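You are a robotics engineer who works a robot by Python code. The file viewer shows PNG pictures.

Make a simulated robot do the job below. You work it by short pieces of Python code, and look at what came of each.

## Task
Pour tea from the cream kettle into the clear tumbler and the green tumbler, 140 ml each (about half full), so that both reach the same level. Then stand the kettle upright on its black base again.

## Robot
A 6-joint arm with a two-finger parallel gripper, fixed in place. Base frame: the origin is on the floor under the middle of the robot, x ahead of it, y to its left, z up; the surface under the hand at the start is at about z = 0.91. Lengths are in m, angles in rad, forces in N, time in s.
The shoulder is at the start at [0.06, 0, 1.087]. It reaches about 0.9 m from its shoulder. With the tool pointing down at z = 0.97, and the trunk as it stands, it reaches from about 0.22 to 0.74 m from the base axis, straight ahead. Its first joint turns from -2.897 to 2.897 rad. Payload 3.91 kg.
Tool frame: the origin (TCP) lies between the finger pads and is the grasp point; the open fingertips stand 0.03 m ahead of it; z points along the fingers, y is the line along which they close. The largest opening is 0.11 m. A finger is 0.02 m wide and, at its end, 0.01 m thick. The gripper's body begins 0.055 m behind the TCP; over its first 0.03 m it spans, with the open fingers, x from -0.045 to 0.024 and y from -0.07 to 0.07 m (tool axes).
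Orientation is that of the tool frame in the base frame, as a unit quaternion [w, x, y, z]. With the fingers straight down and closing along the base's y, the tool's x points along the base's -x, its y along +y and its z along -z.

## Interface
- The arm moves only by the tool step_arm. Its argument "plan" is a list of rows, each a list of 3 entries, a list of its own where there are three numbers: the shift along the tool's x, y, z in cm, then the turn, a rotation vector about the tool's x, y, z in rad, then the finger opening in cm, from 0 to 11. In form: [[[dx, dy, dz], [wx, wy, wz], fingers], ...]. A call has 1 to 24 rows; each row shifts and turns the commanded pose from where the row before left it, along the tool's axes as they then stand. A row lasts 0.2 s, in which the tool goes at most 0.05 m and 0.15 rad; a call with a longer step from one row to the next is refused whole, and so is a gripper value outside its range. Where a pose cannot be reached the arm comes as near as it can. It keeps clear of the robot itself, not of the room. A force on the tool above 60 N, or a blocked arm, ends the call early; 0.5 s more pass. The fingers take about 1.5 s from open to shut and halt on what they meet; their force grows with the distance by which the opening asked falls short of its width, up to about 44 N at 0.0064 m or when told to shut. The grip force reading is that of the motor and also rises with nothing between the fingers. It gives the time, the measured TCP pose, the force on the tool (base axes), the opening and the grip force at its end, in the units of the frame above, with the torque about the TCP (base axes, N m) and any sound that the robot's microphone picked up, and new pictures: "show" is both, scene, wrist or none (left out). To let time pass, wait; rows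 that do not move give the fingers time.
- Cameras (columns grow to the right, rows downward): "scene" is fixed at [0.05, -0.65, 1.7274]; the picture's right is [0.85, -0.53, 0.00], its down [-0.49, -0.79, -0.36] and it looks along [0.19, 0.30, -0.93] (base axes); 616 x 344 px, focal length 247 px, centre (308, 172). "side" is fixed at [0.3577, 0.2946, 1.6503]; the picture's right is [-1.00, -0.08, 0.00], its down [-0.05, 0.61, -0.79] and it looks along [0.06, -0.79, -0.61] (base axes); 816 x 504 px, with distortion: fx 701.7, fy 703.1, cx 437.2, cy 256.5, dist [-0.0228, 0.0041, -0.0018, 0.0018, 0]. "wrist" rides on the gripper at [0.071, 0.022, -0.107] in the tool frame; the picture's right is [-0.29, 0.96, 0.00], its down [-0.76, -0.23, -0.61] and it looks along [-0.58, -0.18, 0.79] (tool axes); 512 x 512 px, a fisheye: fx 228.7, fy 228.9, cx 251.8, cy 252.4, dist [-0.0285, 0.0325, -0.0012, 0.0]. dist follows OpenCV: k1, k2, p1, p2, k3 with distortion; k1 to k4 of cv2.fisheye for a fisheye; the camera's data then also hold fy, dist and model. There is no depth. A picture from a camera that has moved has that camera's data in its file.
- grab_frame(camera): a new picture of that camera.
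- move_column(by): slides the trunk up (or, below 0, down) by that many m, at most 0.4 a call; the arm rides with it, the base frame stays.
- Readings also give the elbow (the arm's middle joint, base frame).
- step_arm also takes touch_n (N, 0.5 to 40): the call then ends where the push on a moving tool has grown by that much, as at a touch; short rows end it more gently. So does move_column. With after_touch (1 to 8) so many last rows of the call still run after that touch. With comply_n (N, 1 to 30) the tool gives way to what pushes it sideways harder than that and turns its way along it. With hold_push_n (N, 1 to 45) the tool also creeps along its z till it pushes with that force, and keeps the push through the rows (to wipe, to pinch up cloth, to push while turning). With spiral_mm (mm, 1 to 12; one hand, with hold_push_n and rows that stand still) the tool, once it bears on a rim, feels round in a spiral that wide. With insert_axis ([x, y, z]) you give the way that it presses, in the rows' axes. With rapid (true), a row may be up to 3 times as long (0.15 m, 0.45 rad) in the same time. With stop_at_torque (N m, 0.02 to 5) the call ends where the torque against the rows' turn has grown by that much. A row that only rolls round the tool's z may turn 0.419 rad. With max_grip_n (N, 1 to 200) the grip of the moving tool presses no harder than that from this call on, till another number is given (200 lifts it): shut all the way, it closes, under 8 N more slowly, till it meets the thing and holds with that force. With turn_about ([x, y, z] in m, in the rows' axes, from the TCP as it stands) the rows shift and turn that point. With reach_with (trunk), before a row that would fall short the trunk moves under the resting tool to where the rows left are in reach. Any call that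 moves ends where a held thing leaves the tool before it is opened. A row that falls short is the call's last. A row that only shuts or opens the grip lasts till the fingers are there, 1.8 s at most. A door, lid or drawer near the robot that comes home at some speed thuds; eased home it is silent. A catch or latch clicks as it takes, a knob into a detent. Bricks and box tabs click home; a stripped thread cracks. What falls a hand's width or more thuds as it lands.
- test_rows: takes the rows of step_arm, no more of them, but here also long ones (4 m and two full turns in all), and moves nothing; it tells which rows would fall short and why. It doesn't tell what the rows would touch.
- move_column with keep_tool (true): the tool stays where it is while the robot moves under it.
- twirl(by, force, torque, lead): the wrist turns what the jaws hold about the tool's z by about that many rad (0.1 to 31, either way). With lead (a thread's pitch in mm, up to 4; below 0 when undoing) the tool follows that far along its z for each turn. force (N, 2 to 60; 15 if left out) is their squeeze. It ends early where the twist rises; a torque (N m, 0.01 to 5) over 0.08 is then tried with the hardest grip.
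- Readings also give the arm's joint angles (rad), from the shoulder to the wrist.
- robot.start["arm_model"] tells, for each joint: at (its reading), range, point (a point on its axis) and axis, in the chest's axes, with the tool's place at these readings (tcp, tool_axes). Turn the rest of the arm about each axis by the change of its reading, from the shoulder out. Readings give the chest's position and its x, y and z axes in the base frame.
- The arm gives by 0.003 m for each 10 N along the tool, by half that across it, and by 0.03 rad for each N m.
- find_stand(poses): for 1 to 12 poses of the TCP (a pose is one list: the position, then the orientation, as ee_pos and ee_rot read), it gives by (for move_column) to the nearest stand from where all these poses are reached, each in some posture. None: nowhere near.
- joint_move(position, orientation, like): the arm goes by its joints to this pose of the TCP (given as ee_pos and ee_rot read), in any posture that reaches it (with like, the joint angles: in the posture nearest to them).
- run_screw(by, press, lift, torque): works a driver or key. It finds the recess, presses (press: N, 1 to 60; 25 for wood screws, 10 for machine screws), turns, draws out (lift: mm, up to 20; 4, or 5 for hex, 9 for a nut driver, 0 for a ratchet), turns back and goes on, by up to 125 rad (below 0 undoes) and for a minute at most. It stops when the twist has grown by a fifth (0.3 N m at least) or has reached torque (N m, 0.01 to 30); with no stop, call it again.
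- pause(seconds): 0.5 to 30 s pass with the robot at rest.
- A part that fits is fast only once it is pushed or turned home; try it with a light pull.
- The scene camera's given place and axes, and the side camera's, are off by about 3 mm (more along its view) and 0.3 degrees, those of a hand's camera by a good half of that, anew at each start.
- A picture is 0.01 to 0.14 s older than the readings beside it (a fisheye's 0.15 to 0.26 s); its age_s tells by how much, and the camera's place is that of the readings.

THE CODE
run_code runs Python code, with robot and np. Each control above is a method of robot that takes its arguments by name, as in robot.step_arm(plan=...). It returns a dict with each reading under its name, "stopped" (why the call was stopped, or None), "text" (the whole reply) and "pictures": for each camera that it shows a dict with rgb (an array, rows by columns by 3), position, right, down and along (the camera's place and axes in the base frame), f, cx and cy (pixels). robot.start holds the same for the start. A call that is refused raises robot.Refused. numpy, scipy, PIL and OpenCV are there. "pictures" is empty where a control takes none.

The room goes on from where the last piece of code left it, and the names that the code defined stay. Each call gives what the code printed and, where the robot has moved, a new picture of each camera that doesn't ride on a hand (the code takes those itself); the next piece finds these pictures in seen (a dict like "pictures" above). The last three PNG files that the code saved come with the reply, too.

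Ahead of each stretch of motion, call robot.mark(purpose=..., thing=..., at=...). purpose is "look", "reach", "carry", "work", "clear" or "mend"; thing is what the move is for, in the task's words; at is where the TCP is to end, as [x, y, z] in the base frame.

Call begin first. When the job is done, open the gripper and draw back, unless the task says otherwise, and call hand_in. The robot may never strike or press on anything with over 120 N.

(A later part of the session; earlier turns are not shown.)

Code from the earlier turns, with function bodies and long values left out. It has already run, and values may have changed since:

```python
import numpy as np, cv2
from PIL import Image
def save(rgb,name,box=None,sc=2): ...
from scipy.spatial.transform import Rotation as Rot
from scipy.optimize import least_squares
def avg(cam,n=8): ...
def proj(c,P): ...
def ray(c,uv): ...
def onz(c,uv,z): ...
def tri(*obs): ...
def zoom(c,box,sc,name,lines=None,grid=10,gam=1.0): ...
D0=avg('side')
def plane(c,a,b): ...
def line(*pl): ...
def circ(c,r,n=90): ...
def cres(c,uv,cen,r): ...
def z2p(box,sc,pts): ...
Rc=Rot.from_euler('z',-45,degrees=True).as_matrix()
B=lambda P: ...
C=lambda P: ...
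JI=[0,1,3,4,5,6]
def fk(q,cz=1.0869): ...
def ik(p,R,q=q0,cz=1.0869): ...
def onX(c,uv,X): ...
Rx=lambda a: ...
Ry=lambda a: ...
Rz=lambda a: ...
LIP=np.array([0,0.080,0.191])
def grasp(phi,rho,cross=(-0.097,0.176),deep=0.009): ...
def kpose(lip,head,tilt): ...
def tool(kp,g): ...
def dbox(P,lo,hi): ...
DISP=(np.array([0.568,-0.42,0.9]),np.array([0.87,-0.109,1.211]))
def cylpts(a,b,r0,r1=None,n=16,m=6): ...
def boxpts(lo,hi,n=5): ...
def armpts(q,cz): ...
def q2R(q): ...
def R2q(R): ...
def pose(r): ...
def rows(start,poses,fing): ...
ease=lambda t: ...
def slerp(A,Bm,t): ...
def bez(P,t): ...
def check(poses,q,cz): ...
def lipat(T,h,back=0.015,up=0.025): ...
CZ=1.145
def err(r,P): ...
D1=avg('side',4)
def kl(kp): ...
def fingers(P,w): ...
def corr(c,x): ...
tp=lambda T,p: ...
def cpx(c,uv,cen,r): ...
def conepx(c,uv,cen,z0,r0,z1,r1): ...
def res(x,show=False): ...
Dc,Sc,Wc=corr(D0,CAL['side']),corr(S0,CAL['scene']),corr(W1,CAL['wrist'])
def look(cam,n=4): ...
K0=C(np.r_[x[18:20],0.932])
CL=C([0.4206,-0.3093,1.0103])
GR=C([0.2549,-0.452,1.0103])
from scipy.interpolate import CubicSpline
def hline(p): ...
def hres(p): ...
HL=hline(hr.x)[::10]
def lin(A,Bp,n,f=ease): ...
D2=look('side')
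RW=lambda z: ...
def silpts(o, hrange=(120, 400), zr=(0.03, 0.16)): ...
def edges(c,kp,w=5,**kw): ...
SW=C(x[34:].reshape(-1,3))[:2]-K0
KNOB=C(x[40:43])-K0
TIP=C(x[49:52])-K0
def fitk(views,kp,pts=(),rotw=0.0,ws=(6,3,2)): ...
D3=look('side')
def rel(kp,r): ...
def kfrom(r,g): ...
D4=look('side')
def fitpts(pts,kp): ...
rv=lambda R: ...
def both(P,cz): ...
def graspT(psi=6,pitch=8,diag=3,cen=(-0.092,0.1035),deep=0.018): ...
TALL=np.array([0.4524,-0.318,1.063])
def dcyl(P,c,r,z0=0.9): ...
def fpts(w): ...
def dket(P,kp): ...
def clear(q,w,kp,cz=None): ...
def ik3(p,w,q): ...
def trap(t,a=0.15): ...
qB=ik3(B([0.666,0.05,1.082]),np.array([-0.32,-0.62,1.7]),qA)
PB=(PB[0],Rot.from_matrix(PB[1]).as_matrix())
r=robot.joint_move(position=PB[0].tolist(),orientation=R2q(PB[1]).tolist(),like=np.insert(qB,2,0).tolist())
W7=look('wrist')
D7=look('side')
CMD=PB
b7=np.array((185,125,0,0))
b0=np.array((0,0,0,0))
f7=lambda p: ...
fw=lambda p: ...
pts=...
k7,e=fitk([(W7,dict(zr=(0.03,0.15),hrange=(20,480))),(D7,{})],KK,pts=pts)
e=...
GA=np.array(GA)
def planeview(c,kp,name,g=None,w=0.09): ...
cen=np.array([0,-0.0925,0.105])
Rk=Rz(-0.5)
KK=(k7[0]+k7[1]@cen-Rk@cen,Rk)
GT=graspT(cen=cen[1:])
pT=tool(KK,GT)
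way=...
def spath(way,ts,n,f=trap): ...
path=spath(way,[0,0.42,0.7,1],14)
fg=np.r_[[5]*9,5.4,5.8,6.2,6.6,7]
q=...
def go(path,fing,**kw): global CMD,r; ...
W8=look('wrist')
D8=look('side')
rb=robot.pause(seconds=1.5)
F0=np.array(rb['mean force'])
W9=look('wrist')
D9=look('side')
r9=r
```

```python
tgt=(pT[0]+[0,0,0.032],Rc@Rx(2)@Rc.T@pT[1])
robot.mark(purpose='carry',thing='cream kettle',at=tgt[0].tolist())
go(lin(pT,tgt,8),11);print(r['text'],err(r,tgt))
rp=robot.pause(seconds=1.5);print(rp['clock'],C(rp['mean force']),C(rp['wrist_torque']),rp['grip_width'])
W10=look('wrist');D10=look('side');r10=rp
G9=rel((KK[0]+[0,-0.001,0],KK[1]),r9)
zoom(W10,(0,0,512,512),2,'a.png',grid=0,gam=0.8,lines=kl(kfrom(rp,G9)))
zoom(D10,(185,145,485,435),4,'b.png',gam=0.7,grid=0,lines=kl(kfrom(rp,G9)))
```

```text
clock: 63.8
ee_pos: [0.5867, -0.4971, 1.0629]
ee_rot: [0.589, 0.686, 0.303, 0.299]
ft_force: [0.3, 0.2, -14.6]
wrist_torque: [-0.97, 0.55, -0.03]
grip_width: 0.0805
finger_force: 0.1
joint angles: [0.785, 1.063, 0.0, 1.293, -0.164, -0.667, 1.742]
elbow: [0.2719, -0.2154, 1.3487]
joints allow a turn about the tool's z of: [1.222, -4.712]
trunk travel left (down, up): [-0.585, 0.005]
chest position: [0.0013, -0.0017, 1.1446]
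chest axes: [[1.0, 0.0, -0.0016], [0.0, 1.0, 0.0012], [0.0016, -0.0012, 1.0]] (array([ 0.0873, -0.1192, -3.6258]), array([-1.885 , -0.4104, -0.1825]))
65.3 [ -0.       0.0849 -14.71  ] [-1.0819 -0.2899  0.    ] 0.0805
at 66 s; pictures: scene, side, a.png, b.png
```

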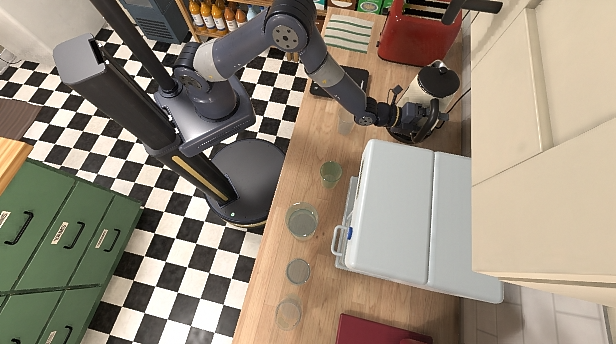

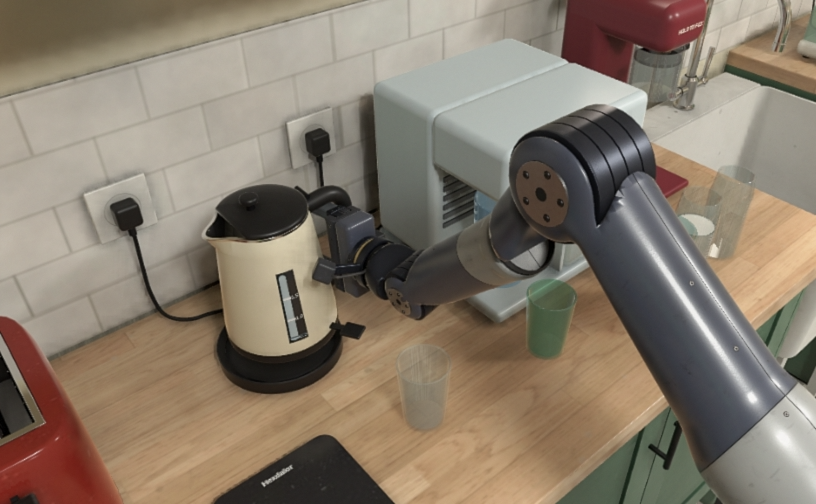

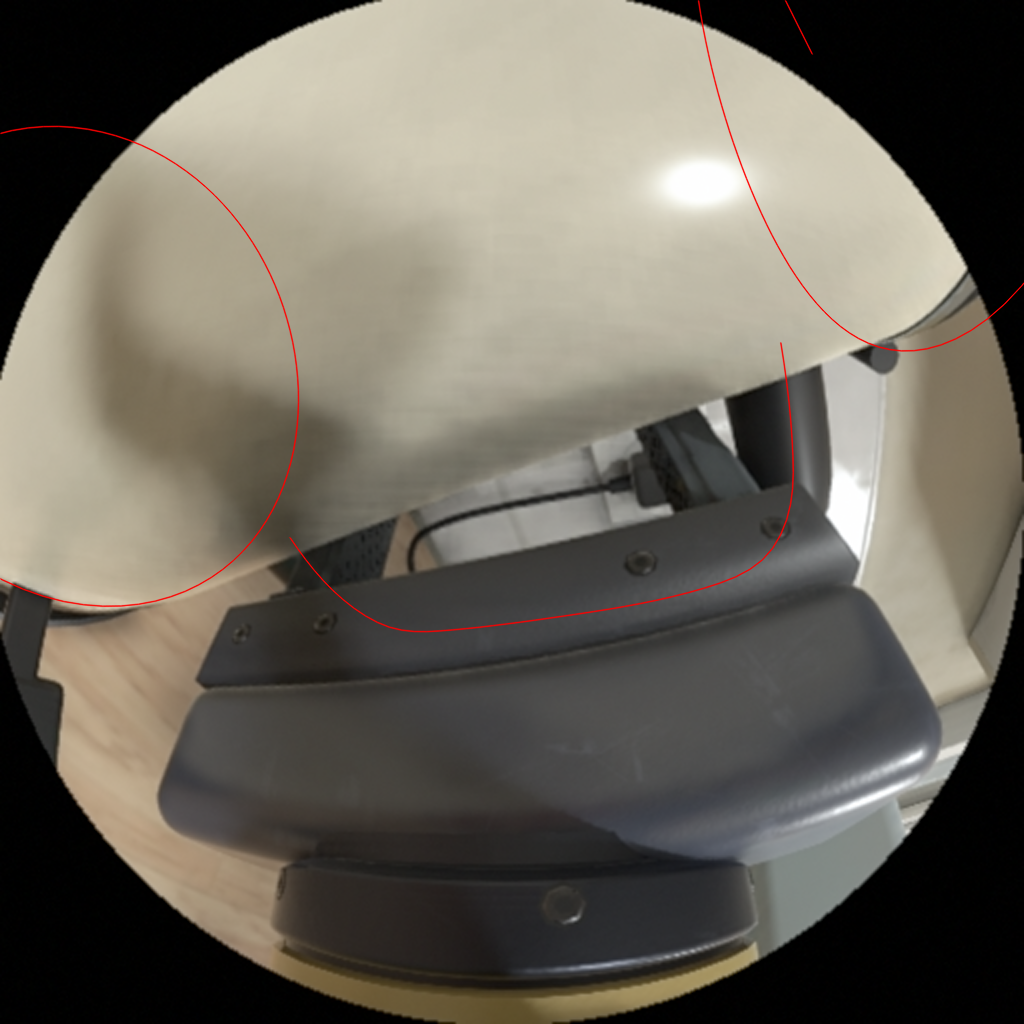

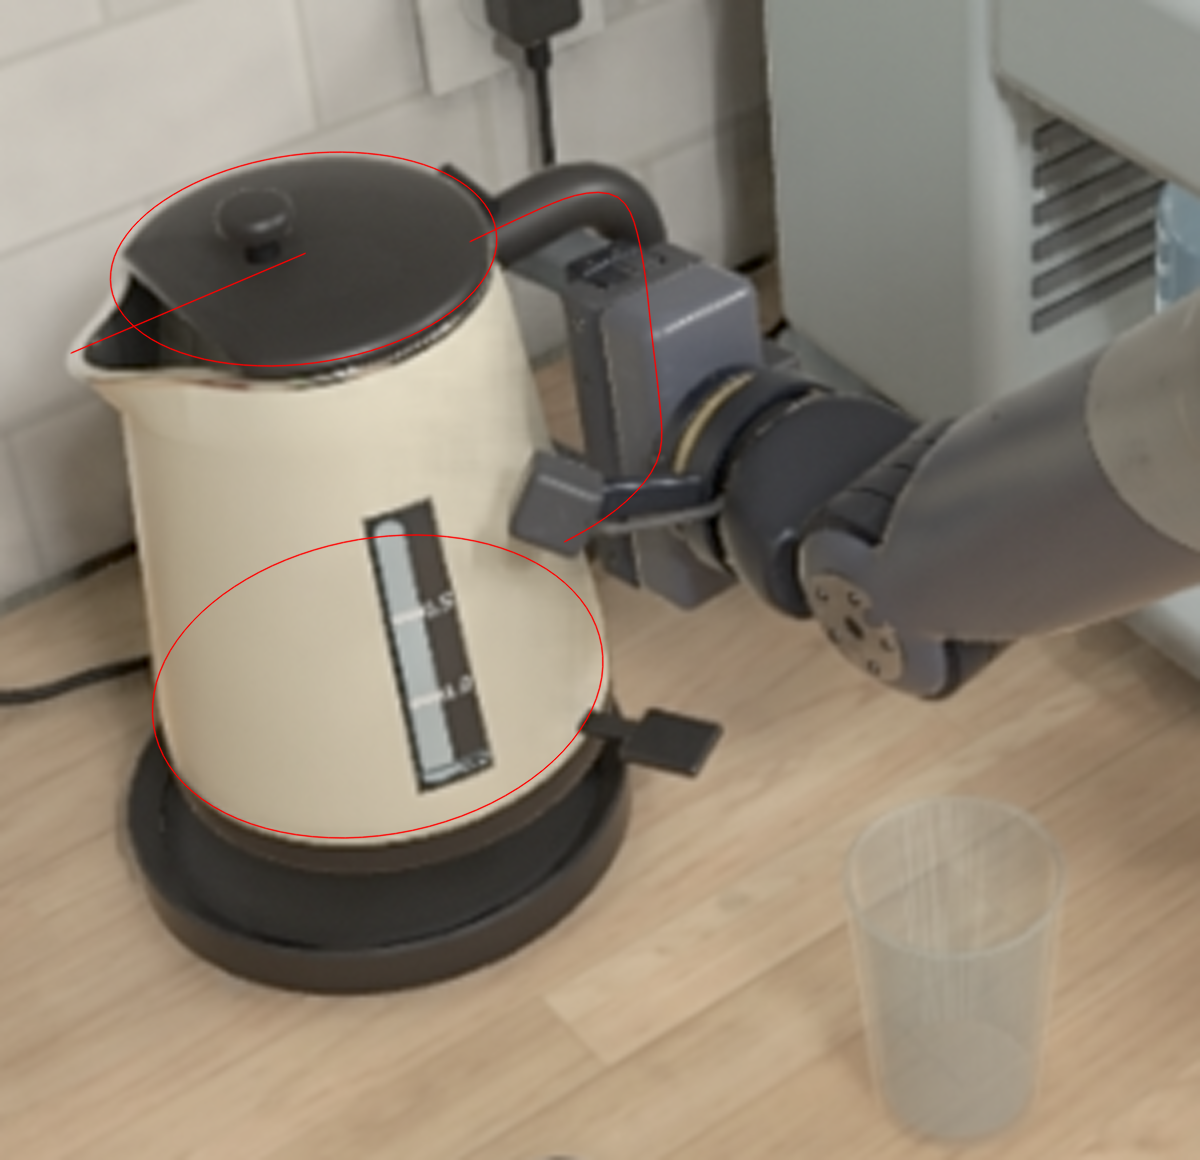

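```python
b10=np.array((185,145,0,0));f=lambda p:z2p(b10,4,[p])[0]
KP=np.r_[[TIP,KNOB],SW,GA]
pts=[(D10,P,f(u)) for P,u in zip(KP,[(67,361),(253,217),(722,729),(696,775),(363,520),(430,498),(494,763),(420,792)])]
k10,e=fitpts(pts,kfrom(r10,G9));print(k10[0]-K0,rv(k10[1]),e)
# hold the upper contact fixed in the hand, fit the turn only (plus a small shift)
UC=np.array([0,-0.1,0.16])
def fithand(pts,kp,sig=0.0015):
    mk=lambda p:(lambda R:(kp[0]+kp[1]@UC+p[:3]-R@UC,R))(kp[1]@Rot.from_rotvec(p[3:]).as_matrix())
    so=least_squares(lambda p:np.concatenate([(proj(c,B(mk(p)[0]+mk(p)[1]@P))[0]-uv)/0.5 for c,P,uv in pts]+[p[:3]/sig,p[3:]/0.05]),np.zeros(6),x_scale=0.01)
    print('shift',so.x[:3].round(4),'turn',np.degrees(so.x[3:]).round(2),'res',(so.fun[:-6]/2).round(1));return mk(so.x)
k10=fithand(pts,kfrom(r10,G9));print(k10[0]-K0,rv(k10[1]))
GH=rel(k10,r10);print(GH[0],GT[0])
zz=np.linspace(-0.009,0.193,30)
KC=np.concatenate([circ((0,0,z),RW(max(z,0.018)),48) for z in zz]+[np.array([[0,0.062+0.018*t,0.165+0.026*t] for t in np.linspace(0,1,8)]),SW,[KNOB+[0,0,0.005]],HL+[0,-0.012,0]])
def dtum(P,c):
    rr=np.hypot(*(P-c)[:,:2].T);rad_=0.035-0.085*np.clip(c[2]-P[:,2],0,0.1)
    return np.hypot(np.maximum(rr-rad_,0),np.maximum(P[:,2]-c[2],0)).min()
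def kclear(kp):
    A=kp[0]+KC@kp[1].T
    return np.array([dbox(A,*DISP).min(),dtum(A,CL),dtum(A,GR),dcyl(A,TALL,0.047).min(),A[:,2].min()-0.91])
# volume that the kettle keeps at each tilt
gx=np.stack(np.meshgrid(np.arange(-0.08,0.08,0.002),np.arange(-0.08,0.08,0.001),np.arange(0.006,0.19,0.002)),-1).reshape(-1,3);gx=gx[np.hypot(gx[:,0],gx[:,1])<RW(gx[:,2])-0.003]
for t in range(45,95,5):
    up=Rx(-t)[2];h=gx@up;print(t,'lip',(h<up@LIP).sum()*0.004,'rim',(h<up@[0,0.056,0.19]).sum()*0.004,'weir',(h<max(up@LIP,up@[0,0.059,0.165])).sum()*0.004,[kclear(kpose(lipat(CL,48,0.012,u),48,t))[1].round(3).item() for u in(0.015,0.025,0.035)],kclear(kpose(lipat(CL,48,0.012,0.025),48,t)).round(3),kclear(kpose(lipat(GR,22,0.012,0.025),22,t)).round(3))
```

```text
[-0.0008 -0.013   0.0313] [-2.0949 -1.3336 -2.3224] [ 0.2  1.5  0.5 -1.   0.5 -0.2 -0.4  0.4 -0.4 -0.6 -0.1 -0.1 -0.   0.1 -0.2 -0.1]
shift [-0.0012 -0.0006  0.0002] turn [-2.07 -0.04 -1.3 ] res [ 0.6  1.7  0.3 -0.6  0.1 -0.1 -0.6  0.2 -0.4 -1.  -0.3 -0.5  0.   0.3 -0.1  0. ]
[ 0.0014 -0.0135  0.0267] [-1.6625 -0.3409 -1.8352]
[ 0.0195 -0.0842  0.1015] [ 0.0177 -0.0905  0.1026]
45 lip 1678.104 rim 1982.016 weir 1678.104 [0.011, 0.019, 0.025] [ 0.097  0.019  0.024  0.132 -0.016] [ 0.079  0.178  0.019  0.033 -0.016]
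50 lip 1430.556 rim 1817.392 weir 1430.556 [0.013, 0.021, 0.028] [ 0.097  0.021  0.023  0.129 -0.003] [ 0.079  0.177  0.021  0.033 -0.003]
55 lip 1146.328 rim 1603.564 weir 1199.032 [0.015, 0.024, 0.032] [0.097 0.024 0.023 0.128 0.011] [0.079 0.176 0.024 0.033 0.011]
60 lip 876.916 rim 1347.108 weir 989.38 [0.015, 0.025, 0.035] [0.097 0.025 0.023 0.127 0.026] [0.079 0.175 0.025 0.033 0.026]
65 lip 634.612 rim 1095.344 weir 794.7 [0.015, 0.025, 0.035] [0.097 0.025 0.026 0.127 0.041] [0.077 0.173 0.025 0.033 0.041]
70 lip 424.46000000000004 rim 857.976 weir 617.028 [0.015, 0.025, 0.035] [0.096 0.025 0.031 0.128 0.057] [0.074 0.172 0.025 0.033 0.057]
75 lip 248.96 rim 639.268 weir 456.024 [0.015, 0.025, 0.035] [0.095 0.025 0.037 0.13  0.074] [0.069 0.17  0.025 0.034 0.074]
80 lip 112.92 rim 440.772 weir 312.812 [0.015, 0.025, 0.035] [0.095 0.025 0.045 0.134 0.091] [0.063 0.168 0.025 0.036 0.091]
85 lip 25.060000000000002 rim 266.236 weir 188.216 [0.015, 0.025, 0.035] [0.094 0.025 0.055 0.139 0.108] [0.057 0.166 0.025 0.039 0.108]
90 lip 0.0 rim 127.532 weir 90.548 [0.015, 0.025, 0.035] [0.093 0.025 0.065 0.145 0.125] [0.051 0.164 0.025 0.042 0.125]
at 66 s; pictures: none, as the robot has not moved
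```

```python
MID=np.array([0,0,0.1])
def kmid(v): R=Rz(v[3]-90)@Rx(-v[4]);return v[:3]-R@MID,R
def vmid(kp,h,t): return np.r_[kp[0]+kp[1]@MID,h,t]
def kpath(vs,ts,n,f=lambda t:trap(t,0.25)):
    sp=CubicSpline(ts,np.array(vs,float),bc_type='natural');return [sp(float(f(t))) for t in np.linspace(0,1,n+1)]
def topath(kps,g,fade=True):
    # tool poses for kettle poses; the present offset of the command (sag) fades out along the way
    T=[tool(k,g) for k in kps];dp=CMD[0]-T[0][0];dr=Rot.from_matrix(CMD[1]@T[0][1].T).as_rotvec();n=len(T)-1
    out=[]
    for i,(p,R) in enumerate(T[1:],1):
        w=1-ease(i/n) if fade else 1
        out.append((p+dp*w+np.array([0,0,0.003])*(1-w),Rot.from_rotvec(dr*w).as_matrix()@R))
    return out
def report(kps,path):
    q=np.array(r['joint angles'])[JI]
    for k,P,rw in zip(kps[1:],path,rows(CMD,path,11)):
        q=ik(*P,q,CZ)[0];print('lip',(k[0]+k[1]@LIP).round(3),'tilt %.0f'%np.degrees(np.arccos(k[1][2,2])),q.round(2),'K',kclear(k).round(3),'A',clear(q,0.08,k)[:4].min().round(3),np.linalg.norm(rw[0]).round(1),np.linalg.norm(rw[1]).round(2))
HC=48
kE=kpose(lipat(CL,HC,0.014,0.045),HC,54)
vs=kpath([vmid(k10,88.2,1.7),[0.715,0.14,1.135,84,2],[0.56,0.075,1.165,64,12],[0.44,-0.005,1.125,50,38],vmid(kE,HC,54)],[0,0.2,0.5,0.8,1],24)
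kps=[kmid(v) for v in vs];path=topath(kps,GH);report(kps,path)
print(robot.test_rows(plan=rows(CMD,path,11))['text'])
```

```text
lip [0.752 0.231 1.149] tilt 2 [ 0.79  1.05  1.29 -0.18 -0.65  1.79] K [0.118 0.086 0.227 0.391 0.039] A 0.049 0.2 0.0
lip [0.751 0.231 1.155] tilt 2 [ 0.79  1.04  1.3  -0.17 -0.64  1.78] K [0.118 0.084 0.226 0.391 0.045] A 0.055 0.6 0.0
lip [0.749 0.23  1.165] tilt 2 [ 0.79  1.01  1.31 -0.17 -0.63  1.78] K [0.118 0.08  0.224 0.389 0.055] A 0.064 1.0 0.0
lip [0.746 0.23  1.179] tilt 2 [ 0.78  0.98  1.34 -0.15 -0.62  1.77] K [0.118 0.075 0.221 0.385 0.069] A 0.078 1.4 0.01
lip [0.74  0.228 1.195] tilt 2 [ 0.78  0.93  1.37 -0.13 -0.6   1.76] K [0.116 0.07  0.217 0.379 0.086] A 0.091 1.8 0.01
lip [0.732 0.225 1.213] tilt 2 [ 0.78  0.87  1.42 -0.08 -0.59  1.72] K [0.114 0.065 0.213 0.369 0.103] A 0.092 2.3 0.02
lip [0.717 0.22  1.229] tilt 2 [ 0.77  0.79  1.5  -0.   -0.59  1.64] K [0.108 0.062 0.205 0.352 0.119] A 0.093 2.7 0.04
lip [0.698 0.213 1.239] tilt 3 [ 0.77  0.71  1.6   0.11 -0.61  1.55] K [0.1   0.063 0.197 0.33  0.129] A 0.096 3.2 0.06
lip [0.676 0.202 1.245] tilt 4 [ 0.76  0.63  1.71  0.23 -0.64  1.43] K [0.091 0.051 0.176 0.304 0.135] A 0.101 3.7 0.07
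lip [0.652 0.191 1.246] tilt 6 [ 0.75  0.55  1.83  0.36 -0.68  1.32] K [0.08  0.047 0.155 0.278 0.138] A 0.095 4.0 0.08
lip [0.627 0.177 1.244] tilt 9 [ 0.74  0.47  1.94  0.48 -0.73  1.2 ] K [0.074 0.046 0.132 0.255 0.136] A 0.098 4.1 0.09
lip [0.603 0.162 1.237] tilt 12 [ 0.73  0.39  2.03  0.59 -0.77  1.08] K [0.086 0.04  0.108 0.235 0.132] A 0.08 4.0 0.09
lip [0.581 0.147 1.227] tilt 16 [ 0.72  0.32  2.12  0.69 -0.81  0.96] K [0.072 0.025 0.09  0.221 0.125] A 0.077 3.7 0.1
lip [0.561 0.131 1.214] tilt 21 [ 0.72  0.26  2.19  0.77 -0.84  0.83] K [0.067 0.017 0.075 0.206 0.117] A 0.083 3.3 0.1
lip [0.544 0.116 1.198] tilt 26 [ 0.72  0.21  2.24  0.84 -0.87  0.71] K [0.071 0.009 0.06  0.184 0.108] A 0.096 2.8 0.1
lip [0.53  0.102 1.178] tilt 31 [ 0.72  0.19  2.28  0.9  -0.9   0.6 ] K [0.08  0.034 0.044 0.166 0.097] A 0.106 2.3 0.1
lip [0.52  0.09  1.157] tilt 36 [ 0.72  0.18  2.31  0.94 -0.93  0.51] K [0.09  0.052 0.031 0.152 0.085] A 0.112 1.7 0.1
lip [0.513 0.081 1.133] tilt 41 [ 0.71  0.2   2.33  0.96 -0.98  0.44] K [0.096 0.061 0.024 0.142 0.072] A 0.117 1.2 0.09
lip [0.509 0.076 1.11 ] tilt 45 [ 0.7   0.25  2.34  0.97 -1.02  0.4 ] K [0.098 0.06  0.024 0.136 0.059] A 0.118 1.0 0.07
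lip [0.508 0.073 1.091] tilt 48 [ 0.69  0.29  2.34  0.98 -1.06  0.37] K [0.098 0.055 0.024 0.132 0.048] A 0.117 0.9 0.06
lip [0.507 0.071 1.075] tilt 51 [ 0.68  0.33  2.33  0.98 -1.09  0.36] K [0.098 0.049 0.024 0.13  0.039] A 0.114 0.8 0.04
lip [0.507 0.069 1.064] tilt 53 [ 0.67  0.36  2.33  0.99 -1.11  0.34] K [0.098 0.044 0.024 0.128 0.033] A 0.11 0.6 0.03
lip [0.507 0.069 1.058] tilt 54 [ 0.67  0.38  2.33  0.99 -1.12  0.34] K [0.098 0.041 0.023 0.127 0.029] A 0.108 0.4 0.02
lip [0.507 0.068 1.055] tilt 54 [ 0.67  0.38  2.33  0.99 -1.12  0.33] K [0.097 0.04  0.023 0.127 0.028] A 0.107 0.1 0.01
every row is in reach
at 68 s; pictures: scene, side
```

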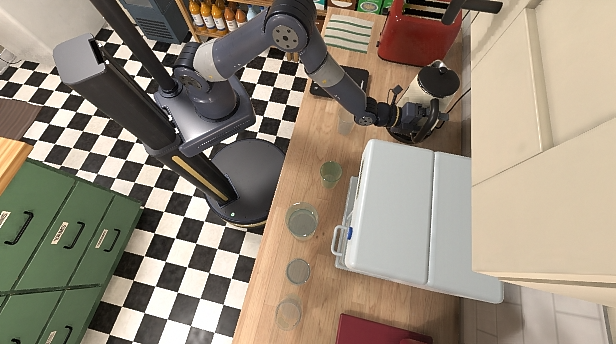

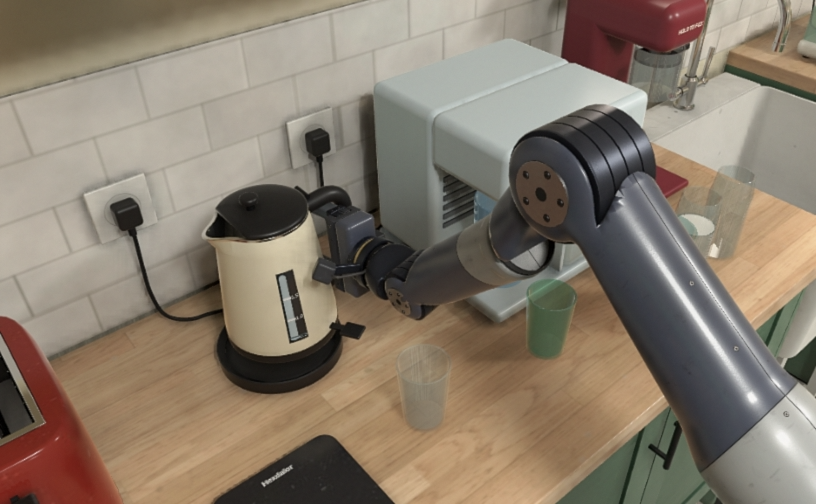

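```python
HC=45
kE=kpose(lipat(CL,HC,0.014,0.045),HC,54)
vs=kpath([vmid(k10,88.2,1.7),[0.715,0.14,1.135,84,2],[0.555,0.075,1.175,62,10],[0.428,-0.01,1.135,47,36],vmid(kE,HC,54)],[0,0.2,0.5,0.8,1],24)
kps=[kmid(v) for v in vs];path=topath(kps,GH);m=np.min([kclear(k) for k in kps],0);print(m);assert m.min()>0.018
robot.mark(purpose='carry',thing='cream kettle to the clear tumbler',at=path[-1][0].tolist())
go(path,11);print(r['text'],err(r,CMD))
rp=robot.pause(seconds=2);print(rp['clock'],C(rp['mean force']),C(rp['wrist_torque']),rp['grip_width'])
W11=look('wrist');D11=look('side');S11=look('scene');r11=rp
kk=kfrom(rp,GH);TL=[B(circ(CL,0.0347)),B(circ(GR,0.0347))]
zoom(W11,(0,0,512,512),2,'a.png',grid=0,gam=0.8,lines=kl(kk))
zoom(D11,(385,165,645,445),4,'b.png',gam=0.7,grid=0,lines=kl(kk))
zoom(S11,(270,50,390,200),7,'c.png',gam=1,grid=0,lines=kl(kk))
```

```text
[0.0726 0.023  0.0335 0.1355 0.028 ]
clock: 73.0
ee_pos: [0.2375, -0.3279, 1.1358]
ee_rot: [0.578, 0.697, 0.319, -0.281]
ft_force: [0.7, -0.6, -14.6]
wrist_torque: [-0.29, 0.18, -0.04]
grip_width: 0.0809
finger_force: 0.1
joint angles: [0.606, 0.398, 0.0, 2.328, 1.094, -1.183, 0.318]
elbow: [0.1544, -0.0662, 1.491]
joints allow a turn about the tool's z of: [2.618, -3.316]
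trunk travel left (down, up): [-0.585, 0.005]
chest position: [0.0009, -0.0012, 1.1447]
chest axes: [[1.0, 0.0, -0.0006], [0.0, 1.0, 0.0005], [0.0006, -0.0005, 1.0]] (array([-0.7959,  0.4842, -2.75  ]), array([-0.806 , -0.0006,  0.1709]))
75.0 [  0.0707  -0.0141 -14.74  ] [-0.3748 -0.0212 -0.02  ] 0.0809
at 76 s; pictures: scene, side, a.png, b.png, c.png
```

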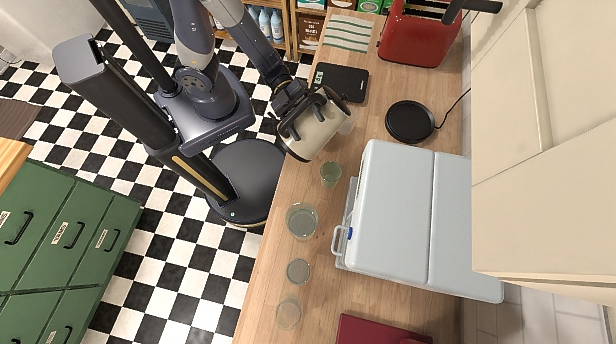

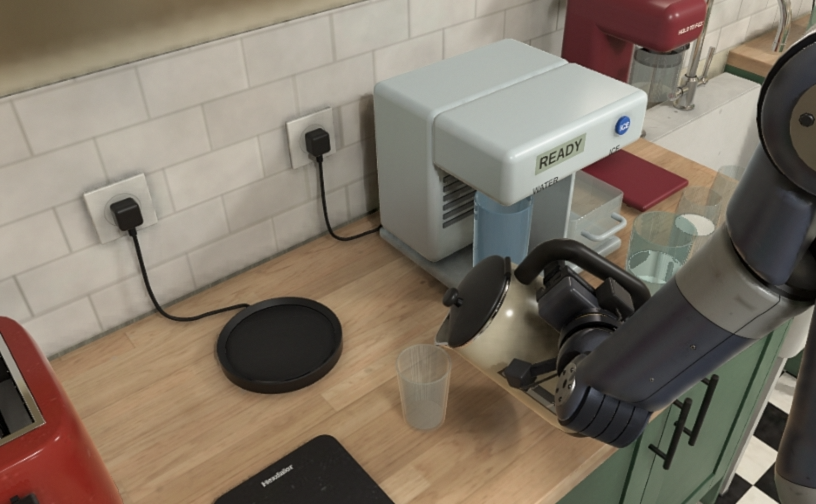

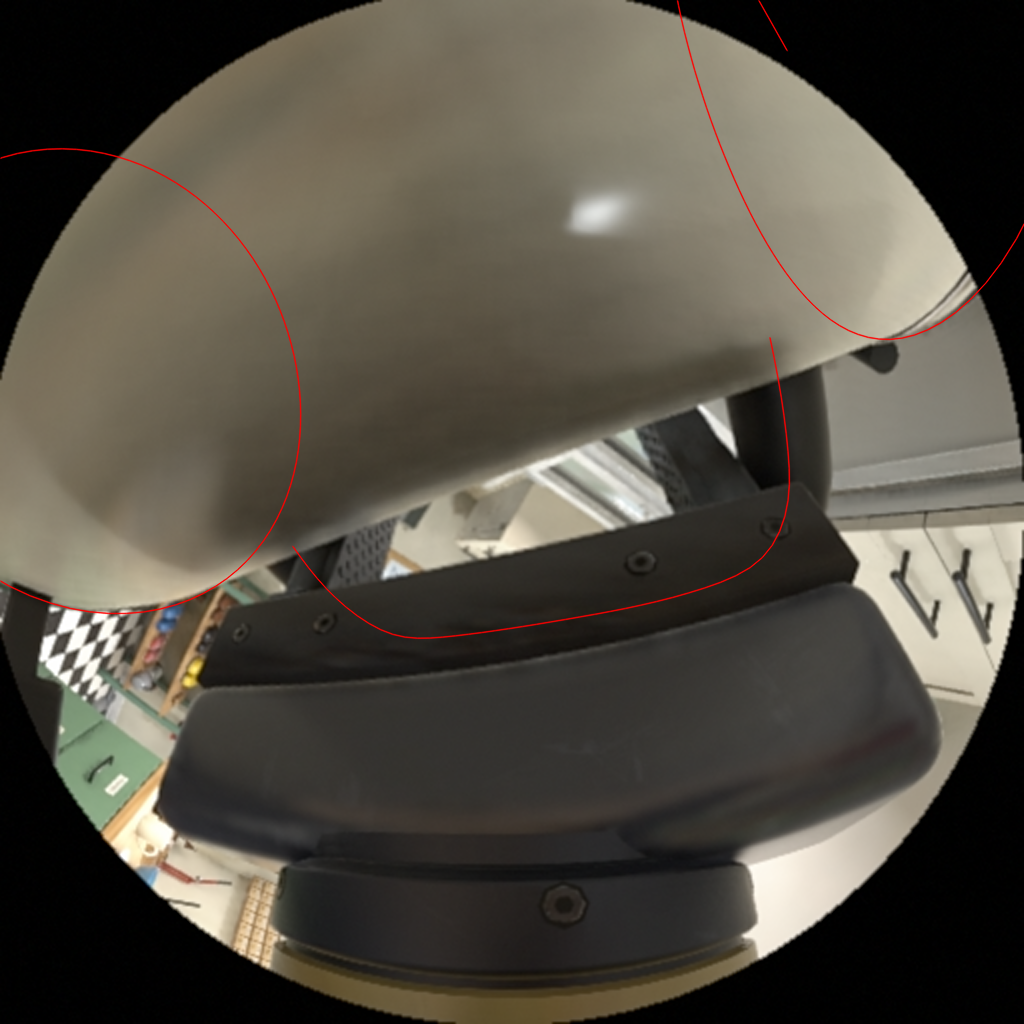

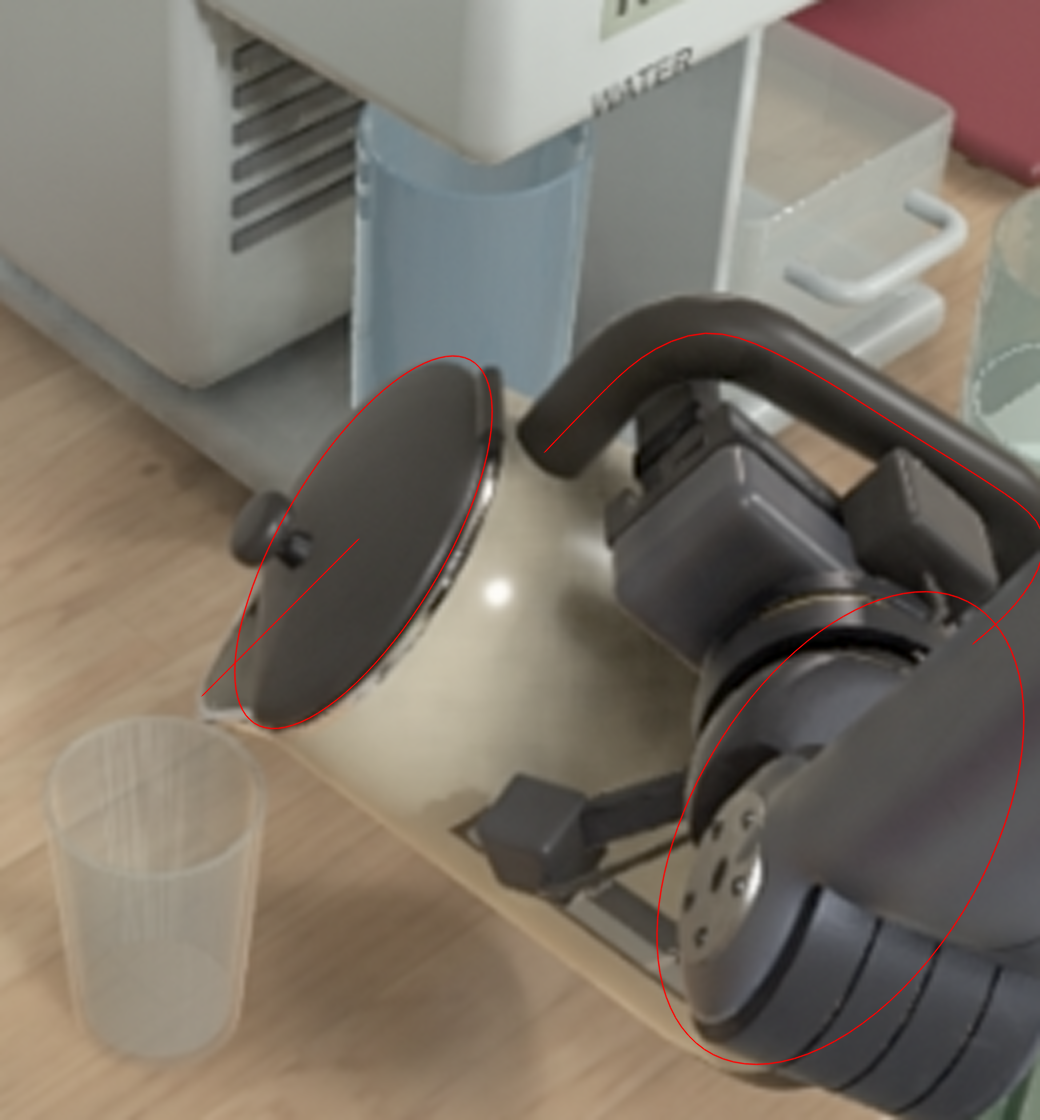

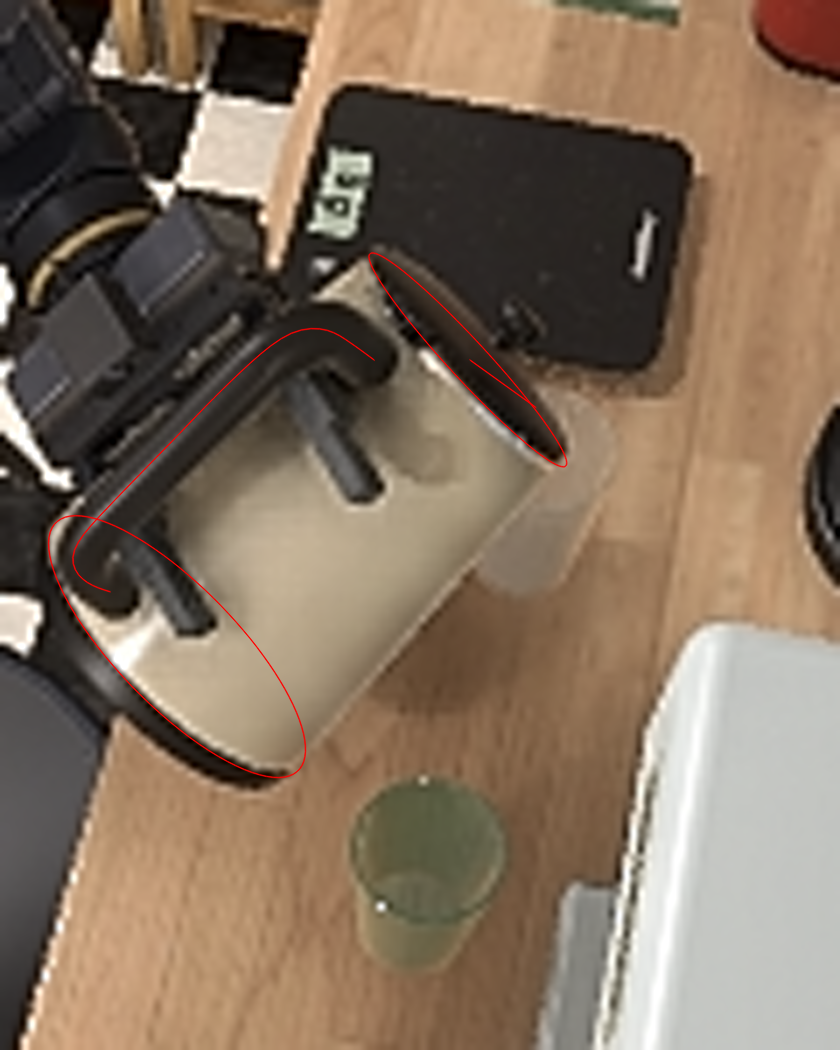

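```python
b11=np.array((385,165,0,0));f=lambda p:z2p(b11,4,[p])[0];fs=lambda p:z2p(np.array((270,50,0,0)),7,[p])[0]
pts11=[(D11,TIP,f((200,704))),(D11,KNOB,f((258,527))),(S11,KNOB,fs((521,322)))]
print('knob',C(tri((D11,pts11[1][2]),(S11,pts11[2][2]))[0]),kk[0]+kk[1]@KNOB)
k11=fithand(pts11,kk)
k11b,e=fitk([(S11,dict(hrange=(60,440))),(D11,dict(hrange=(30,330)))],k11,pts=pts11,rotw=40,ws=(2,1.5))
for k in(kk,k11,k11b):print('lip',k[0]+k[1]@LIP-CL,Rot.from_matrix(k[1]).as_euler('ZXZ',degrees=True))
for n,T,row in(('clear',CL,398.5),('green',GR,332.5)):
    print(n,[(z,proj(Dc,B(circ(np.r_[T[:2],0.9103+z],0.0247+0.083*z)))[:,1].min().round(1).item()) for z in(0,0.002,0.004,0.006,0.008)])
def stretch(c,box,lo,hi):
    d=dict(c);d['rgb']=np.clip((c['rgb']-lo)/(hi-lo),0,1)*255;return d
zoom(stretch(D11,0,60,190),(390,338,458,436),11,'a.png')
Dm=dict(Dc);Dm['rgb']=(D0['rgb']*2+D1['rgb']+D2['rgb']+D3['rgb']+D4['rgb'])/6
zoom(stretch(Dm,0,40,150),(520,272,584,364),11,'b.png')
zoom(D11,(385,165,645,445),4,'c.png',gam=0.7,grid=0,lines=kl(k11b))
```

```text
knob [0.4916 0.058  1.1244] [0.4919 0.0542 1.124 ]
shift [0.0019 0.0022 0.0015] turn [-0.91 -1.45  0.23] res [-0.7 -0.   1.   0.2  0.2  0.3]
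lip [-0.0107 -0.0104  0.0441] [135.2094  54.4112 179.4814]
lip [-0.0113 -0.0087  0.0435] [136.9628  55.348  178.7041]
lip [-0.012  -0.0074  0.0438] [ 135.4328   54.5403 -179.9051]
clear [(0, 400.8), (0.002, 399.7), (0.004, 398.7), (0.006, 397.6), (0.008, 396.5)]
green [(0, 333.9), (0.002, 332.8), (0.004, 331.8), (0.006, 330.8), (0.008, 329.7)]
at 76 s; pictures: a.png, b.png, c.png
```

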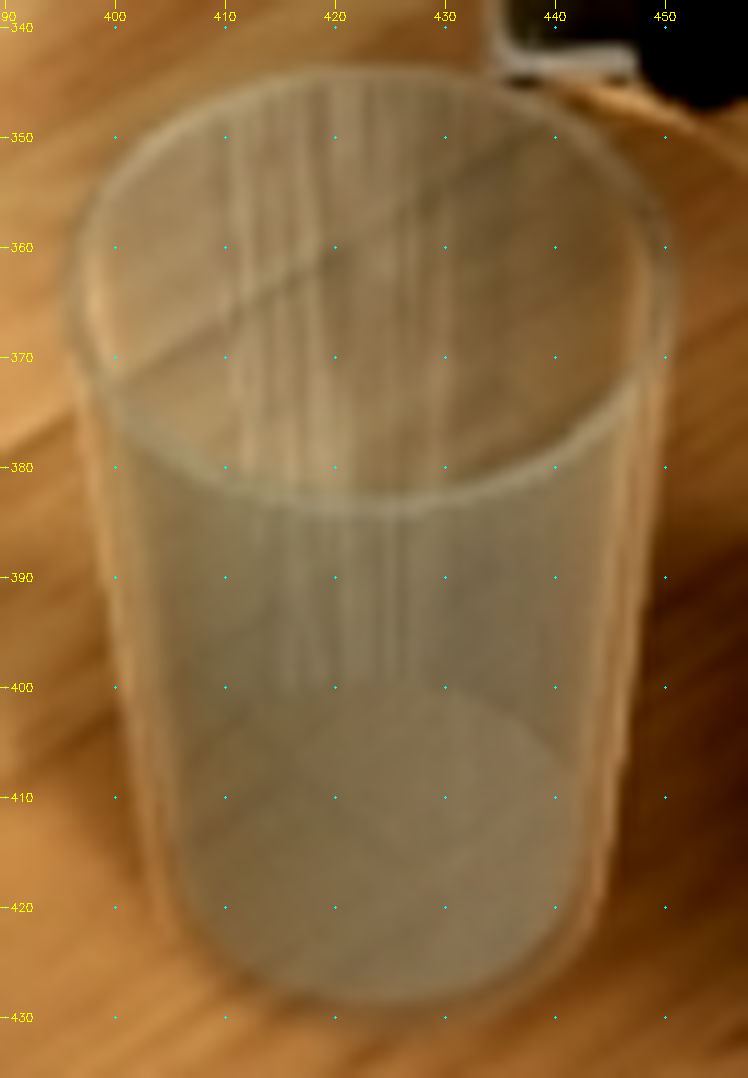

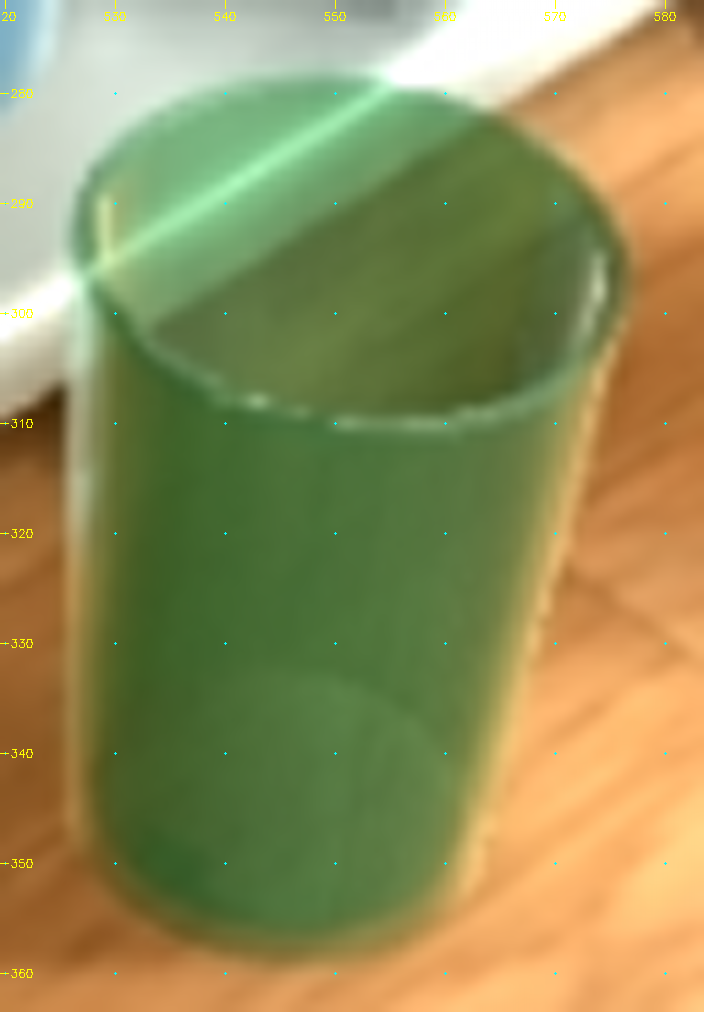

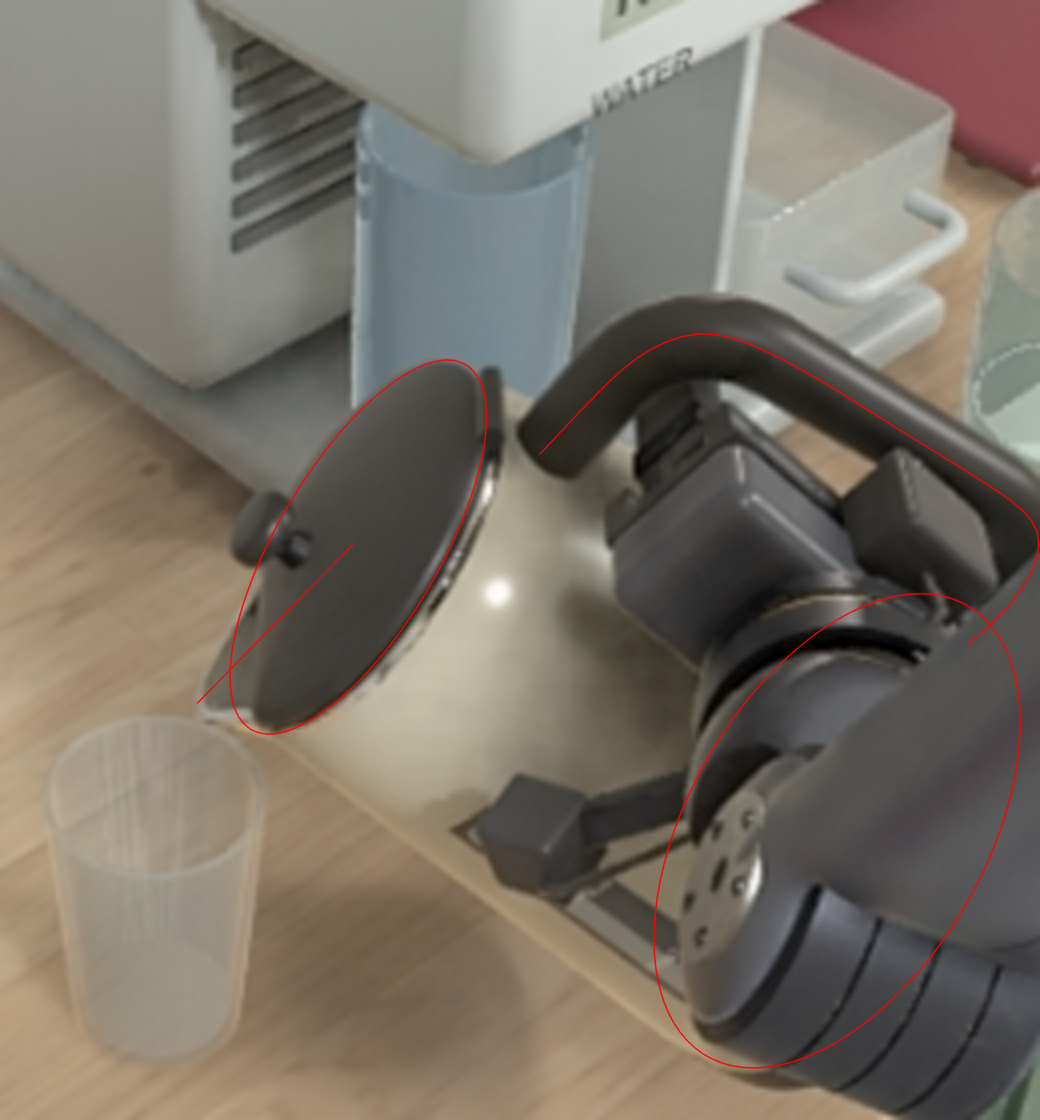

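```python
import time
GH=rel(k11b,r11);ZT=0.9103
RI=lambda z:0.0247+0.084*z
vol=lambda h:max(0,np.pi/3*(h-0.003)*(RI(0.003)**2+RI(0.003)*RI(h)+RI(h)**2)*1e6)
print([(h,round(vol(h))) for h in(0.05,0.06,0.062,0.064,0.1)])
def hmap(c,T,lat=0.02):
    u=proj(c,B(np.r_[circ(T,0.036),circ(np.r_[T[:2],ZT],0.027)]));x0,y0=np.floor(u.min(0)).astype(int);x1,y1=np.ceil(u.max(0)).astype(int)
    X,Y=np.meshgrid(np.arange(x0,x1),np.arange(y0,y1));X=X.ravel();Y=Y.ravel();d=C(ray(c,np.c_[X,Y]));o=C(c['position']);H=np.full(len(X),np.nan)
    for z in np.arange(0.095,0.0029,-0.0002):
        P=o+d*((ZT+z-o[2])/d[:,2])[:,None];H[np.hypot(*(P-T)[:,:2].T)<RI(z)]=z
    v=(T-o)[:2];L=(d[:,0]*v[1]-d[:,1]*v[0])/np.hypot(d[:,0],d[:,1]);m=np.isfinite(H)&(abs(L)<lat)
    X,Y,H=X[m],Y[m],H[m];e=np.arange(0.002,0.092,0.002);idx=[np.where((H>=a)&(H<a+0.002))[0] for a in e]
    return dict(X=X,Y=Y,H=H,L=L[m],idx=idx,hc=e+0.001)
def level(img,ref,M,thr=0.15):
    a=img[M['Y'],M['X']].astype(float)+3;b=ref[M['Y'],M['X']]+3
    gain=np.log(img[100:180:4,150:250:4].reshape(-1,3).mean(0)/ref[100:180:4,150:250:4].reshape(-1,3).mean(0))
    dl=np.log(b/a)+gain;d=np.abs(dl).max(1)
    p=np.array([np.median(d[i]) for i in M['idx']]);top=np.median(p[-8:])
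    if p[0]-top<thr: return 0.,p,int((d>top+0.25).sum())
    t=top+0.45*(p[0]-top);k=int(np.argmax(np.cumsum(np.clip(p-t,-0.1,0.1))))
    lo=np.median(p[max(0,k-4):max(1,k-1)]);hi=np.median(p[min(k+3,len(p)-1):k+7]);a0=max(0,k-2);a1=min(len(p),k+4)
    return M['hc'][a0]-0.001+0.002*np.clip((p[a0:a1]-hi)/max(lo-hi,1e-3),0,1).sum(),p,int((d>top+0.25).sum())
MC=hmap(Dc,CL);MG=hmap(Dc,GR)
T_=tool(k11b,GH);DP=CMD[0]-T_[0];DR=CMD[1]@T_[1].T;print(DP,rv(DR))
def ptool(T,h,t,back=0.010,up=0.022):
    p,R=tool(kpose(lipat(T,h,back,up),h,t),GH);return p+DP,DR@R
def frame(): return robot.grab_frame(camera='side')['pictures']['side']['rgb']
def pour(T,h,t,M,ref,target,Fref,tmax,step0=1.2,lag=0.6,thr=0.15,gain=0.07):
    log=[];imgs=[];why='';Fs=[];V0=None
    try:
        while True:
            im=frame();hh,p,ns=level(im,ref,M,thr);V=vol(hh);tc=r['clock'];Fs.append(r.get('mean force',r['ft_force'])[2]);V0=V if V0 is None else V0
            Q=max(0,(V-log[-1][3])/(tc-log[-1][0])) if log else 0
            Vf=(np.mean(Fs[-4:])-Fref)*102 if len(Fs)>3 else 0
            log.append((tc,t,hh*1000,V,Q,Vf,ns,p[0]));imgs.append(im)
            if V+Q*(lag+0.6)>=target:
                time.sleep(float(np.clip((target-V)/max(Q,1)-lag,0,0.5)));why='level';break
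            if Vf>V+95 or Vf>205: why='force';break
            if len(log)>45: why='time';break
            Qd=np.clip((target-V)/2.5,7,22)
            dt=(step0 if ns<25 else 0.7) if V<V0+2 else np.clip(gain*(Qd-Q),-1.2,min(0.8,max(0.2,(target-V)/60)))
            t=min(t+dt,tmax);go([ptool(T,h,t)],11)
            if r['stopped']: why=r['stopped'];break
    finally:
        go([ptool(T,h,t-d,up=0.022+0.001*d) for d in(4,8,10)],11)
    return np.array(log),imgs,why,t
go([ptool(CL,HC,54.5+5.5*e,0.014-0.004*e,0.044-0.022*e) for e in ease(np.linspace(0,1,6)[1:])],11) if robot.mark(purpose='work',thing='tea into the clear tumbler',at=ptool(CL,HC,75)[0].tolist()) or True else None
REFC=frame().astype(float);l0=level(REFC,D11['rgb'],MC);print(l0[0],l0[1].round(2),l0[2])
if l0[0]>0: REFC=D11['rgb']
log,imgs,why,tC=pour(CL,HC,60,MC,REFC,137,-14.73,88)
print(why,tC);print(log.round(2))
rp=robot.pause(seconds=3);print(rp['clock'],rp['mean force'],rp['grip_width'])
D12=look('side');hh,p,ns=level(D12['rgb'],REFC,MC);print(hh,vol(hh),p.round(2))
def sheet(imgs,box,name,n=16,sc=2):
    im=[i[box[1]:box[3],box[0]:box[2]] for i in imgs[-n:]];im+= [im[0]*0]*(-len(im)%8)
    save(np.vstack([np.hstack(im[i:i+8]) for i in range(0,len(im),8)]),name,sc=sc)
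sheet(imgs,(385,325,470,440),'a.png',24)
zoom(D12,(370,320,500,450),8,'b.png',grid=0,lines=[B(circ(np.r_[CL[:2],ZT+hh],RI(hh)))])
```

```text
[(0.05, 107), (0.06, 134), (0.062, 140), (0.064, 145), (0.1, 258)]
[ 0.0004 -0.0011  0.0025] [ 0.4214 -0.4104  0.094 ]
0.0 [0.03 0.02 0.02 0.02 0.02 0.02 0.02 0.02 0.02 0.02 0.03 0.03 0.02 0.02 0.02 0.02 0.03 0.03 0.03 0.03 0.03 0.03 0.03 0.03 0.03 0.03 0.03 0.02 0.02 0.02 0.02
 0.02 0.02 0.02 0.01 0.01 0.01 0.01 0.01 0.01 0.01 0.01 0.01 0.01 0.01] 20
level 74.61801580811797
[[  77.1    60.      0.      0.      0.      0.      0.      0.01]
 [  77.8    61.2     0.      0.      0.      0.     12.      0.01]
 [  78.5    62.4     0.      0.      0.      0.     17.      0.02]
 [  79.1    63.6     0.      0.      0.    -47.94   16.      0.02]
 [  79.9    64.8     0.      0.      0.    -27.54   14.      0.02]
 [  80.5    66.      0.      0.      0.    -35.19   13.      0.02]
 [  81.3    67.2     0.      0.      0.    -27.54   17.      0.03]
 [  81.8    68.4     0.      0.      0.     -9.69   24.      0.03]
 [  82.4    69.6     0.      0.      0.    -24.99   20.      0.03]
 [  82.9    70.8     0.      0.      0.    -30.09   33.      0.03]
 [  83.6    71.5     5.08    4.09    5.85  -37.74  108.      0.18]
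 [  84.2    72.3     7.06    8.05    6.6   -17.34  513.      0.27]
 [  85.     73.1    13.91   22.13   17.6    -2.04  732.      0.3 ]
 [  85.5    73.41   18.44   31.79   19.33    8.16  838.      0.31]
 [  86.1    73.6    21.78   39.11   12.2    51.51  961.      0.33]
 [  86.7    74.28   27.5    51.97   21.43   56.61 1046.      0.33]
 [  87.5    74.32   34.87   69.27   21.62   79.56 1158.      0.34]
 [  87.8    74.35   36.47   73.12   12.83   82.11 1172.      0.34]
 [  88.4    74.99   40.89   83.98   18.1    82.11 1231.      0.34]
 [  89.     75.21   44.87   93.98   16.66   59.16 1338.      0.35]
 [  89.4    75.25   47.98  101.97   19.99   69.36 1420.      0.35]
 [  90.     74.83   50.55  108.68   11.19   71.91 1479.      0.35]
 [  90.4    74.84   52.43  113.67   12.46   69.36 1465.      0.35]
 [  91.     74.62   55.69  122.41   14.57   92.31 1517.      0.35]]
95.6 [0.11, -0.13, -13.63] 0.0811
0.056457590854042984 124.50698176604998 [0.32 0.32 0.31 0.31 0.3  0.31 0.34 0.34 0.34 0.34 0.34 0.32 0.36 0.35 0.33 0.37 0.44 0.46 1.27 1.25 1.22 1.18 1.12 1.04 0.93 0.8  0.72 0.51 0.06 0.02 0.02
 0.01 0.01 0.01 0.01 0.01 0.01 0.01 0.01 0.01 0.01 0.01 0.01 0.01 0.01]
at 96 s; pictures: scene, side, a.png, b.png
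```

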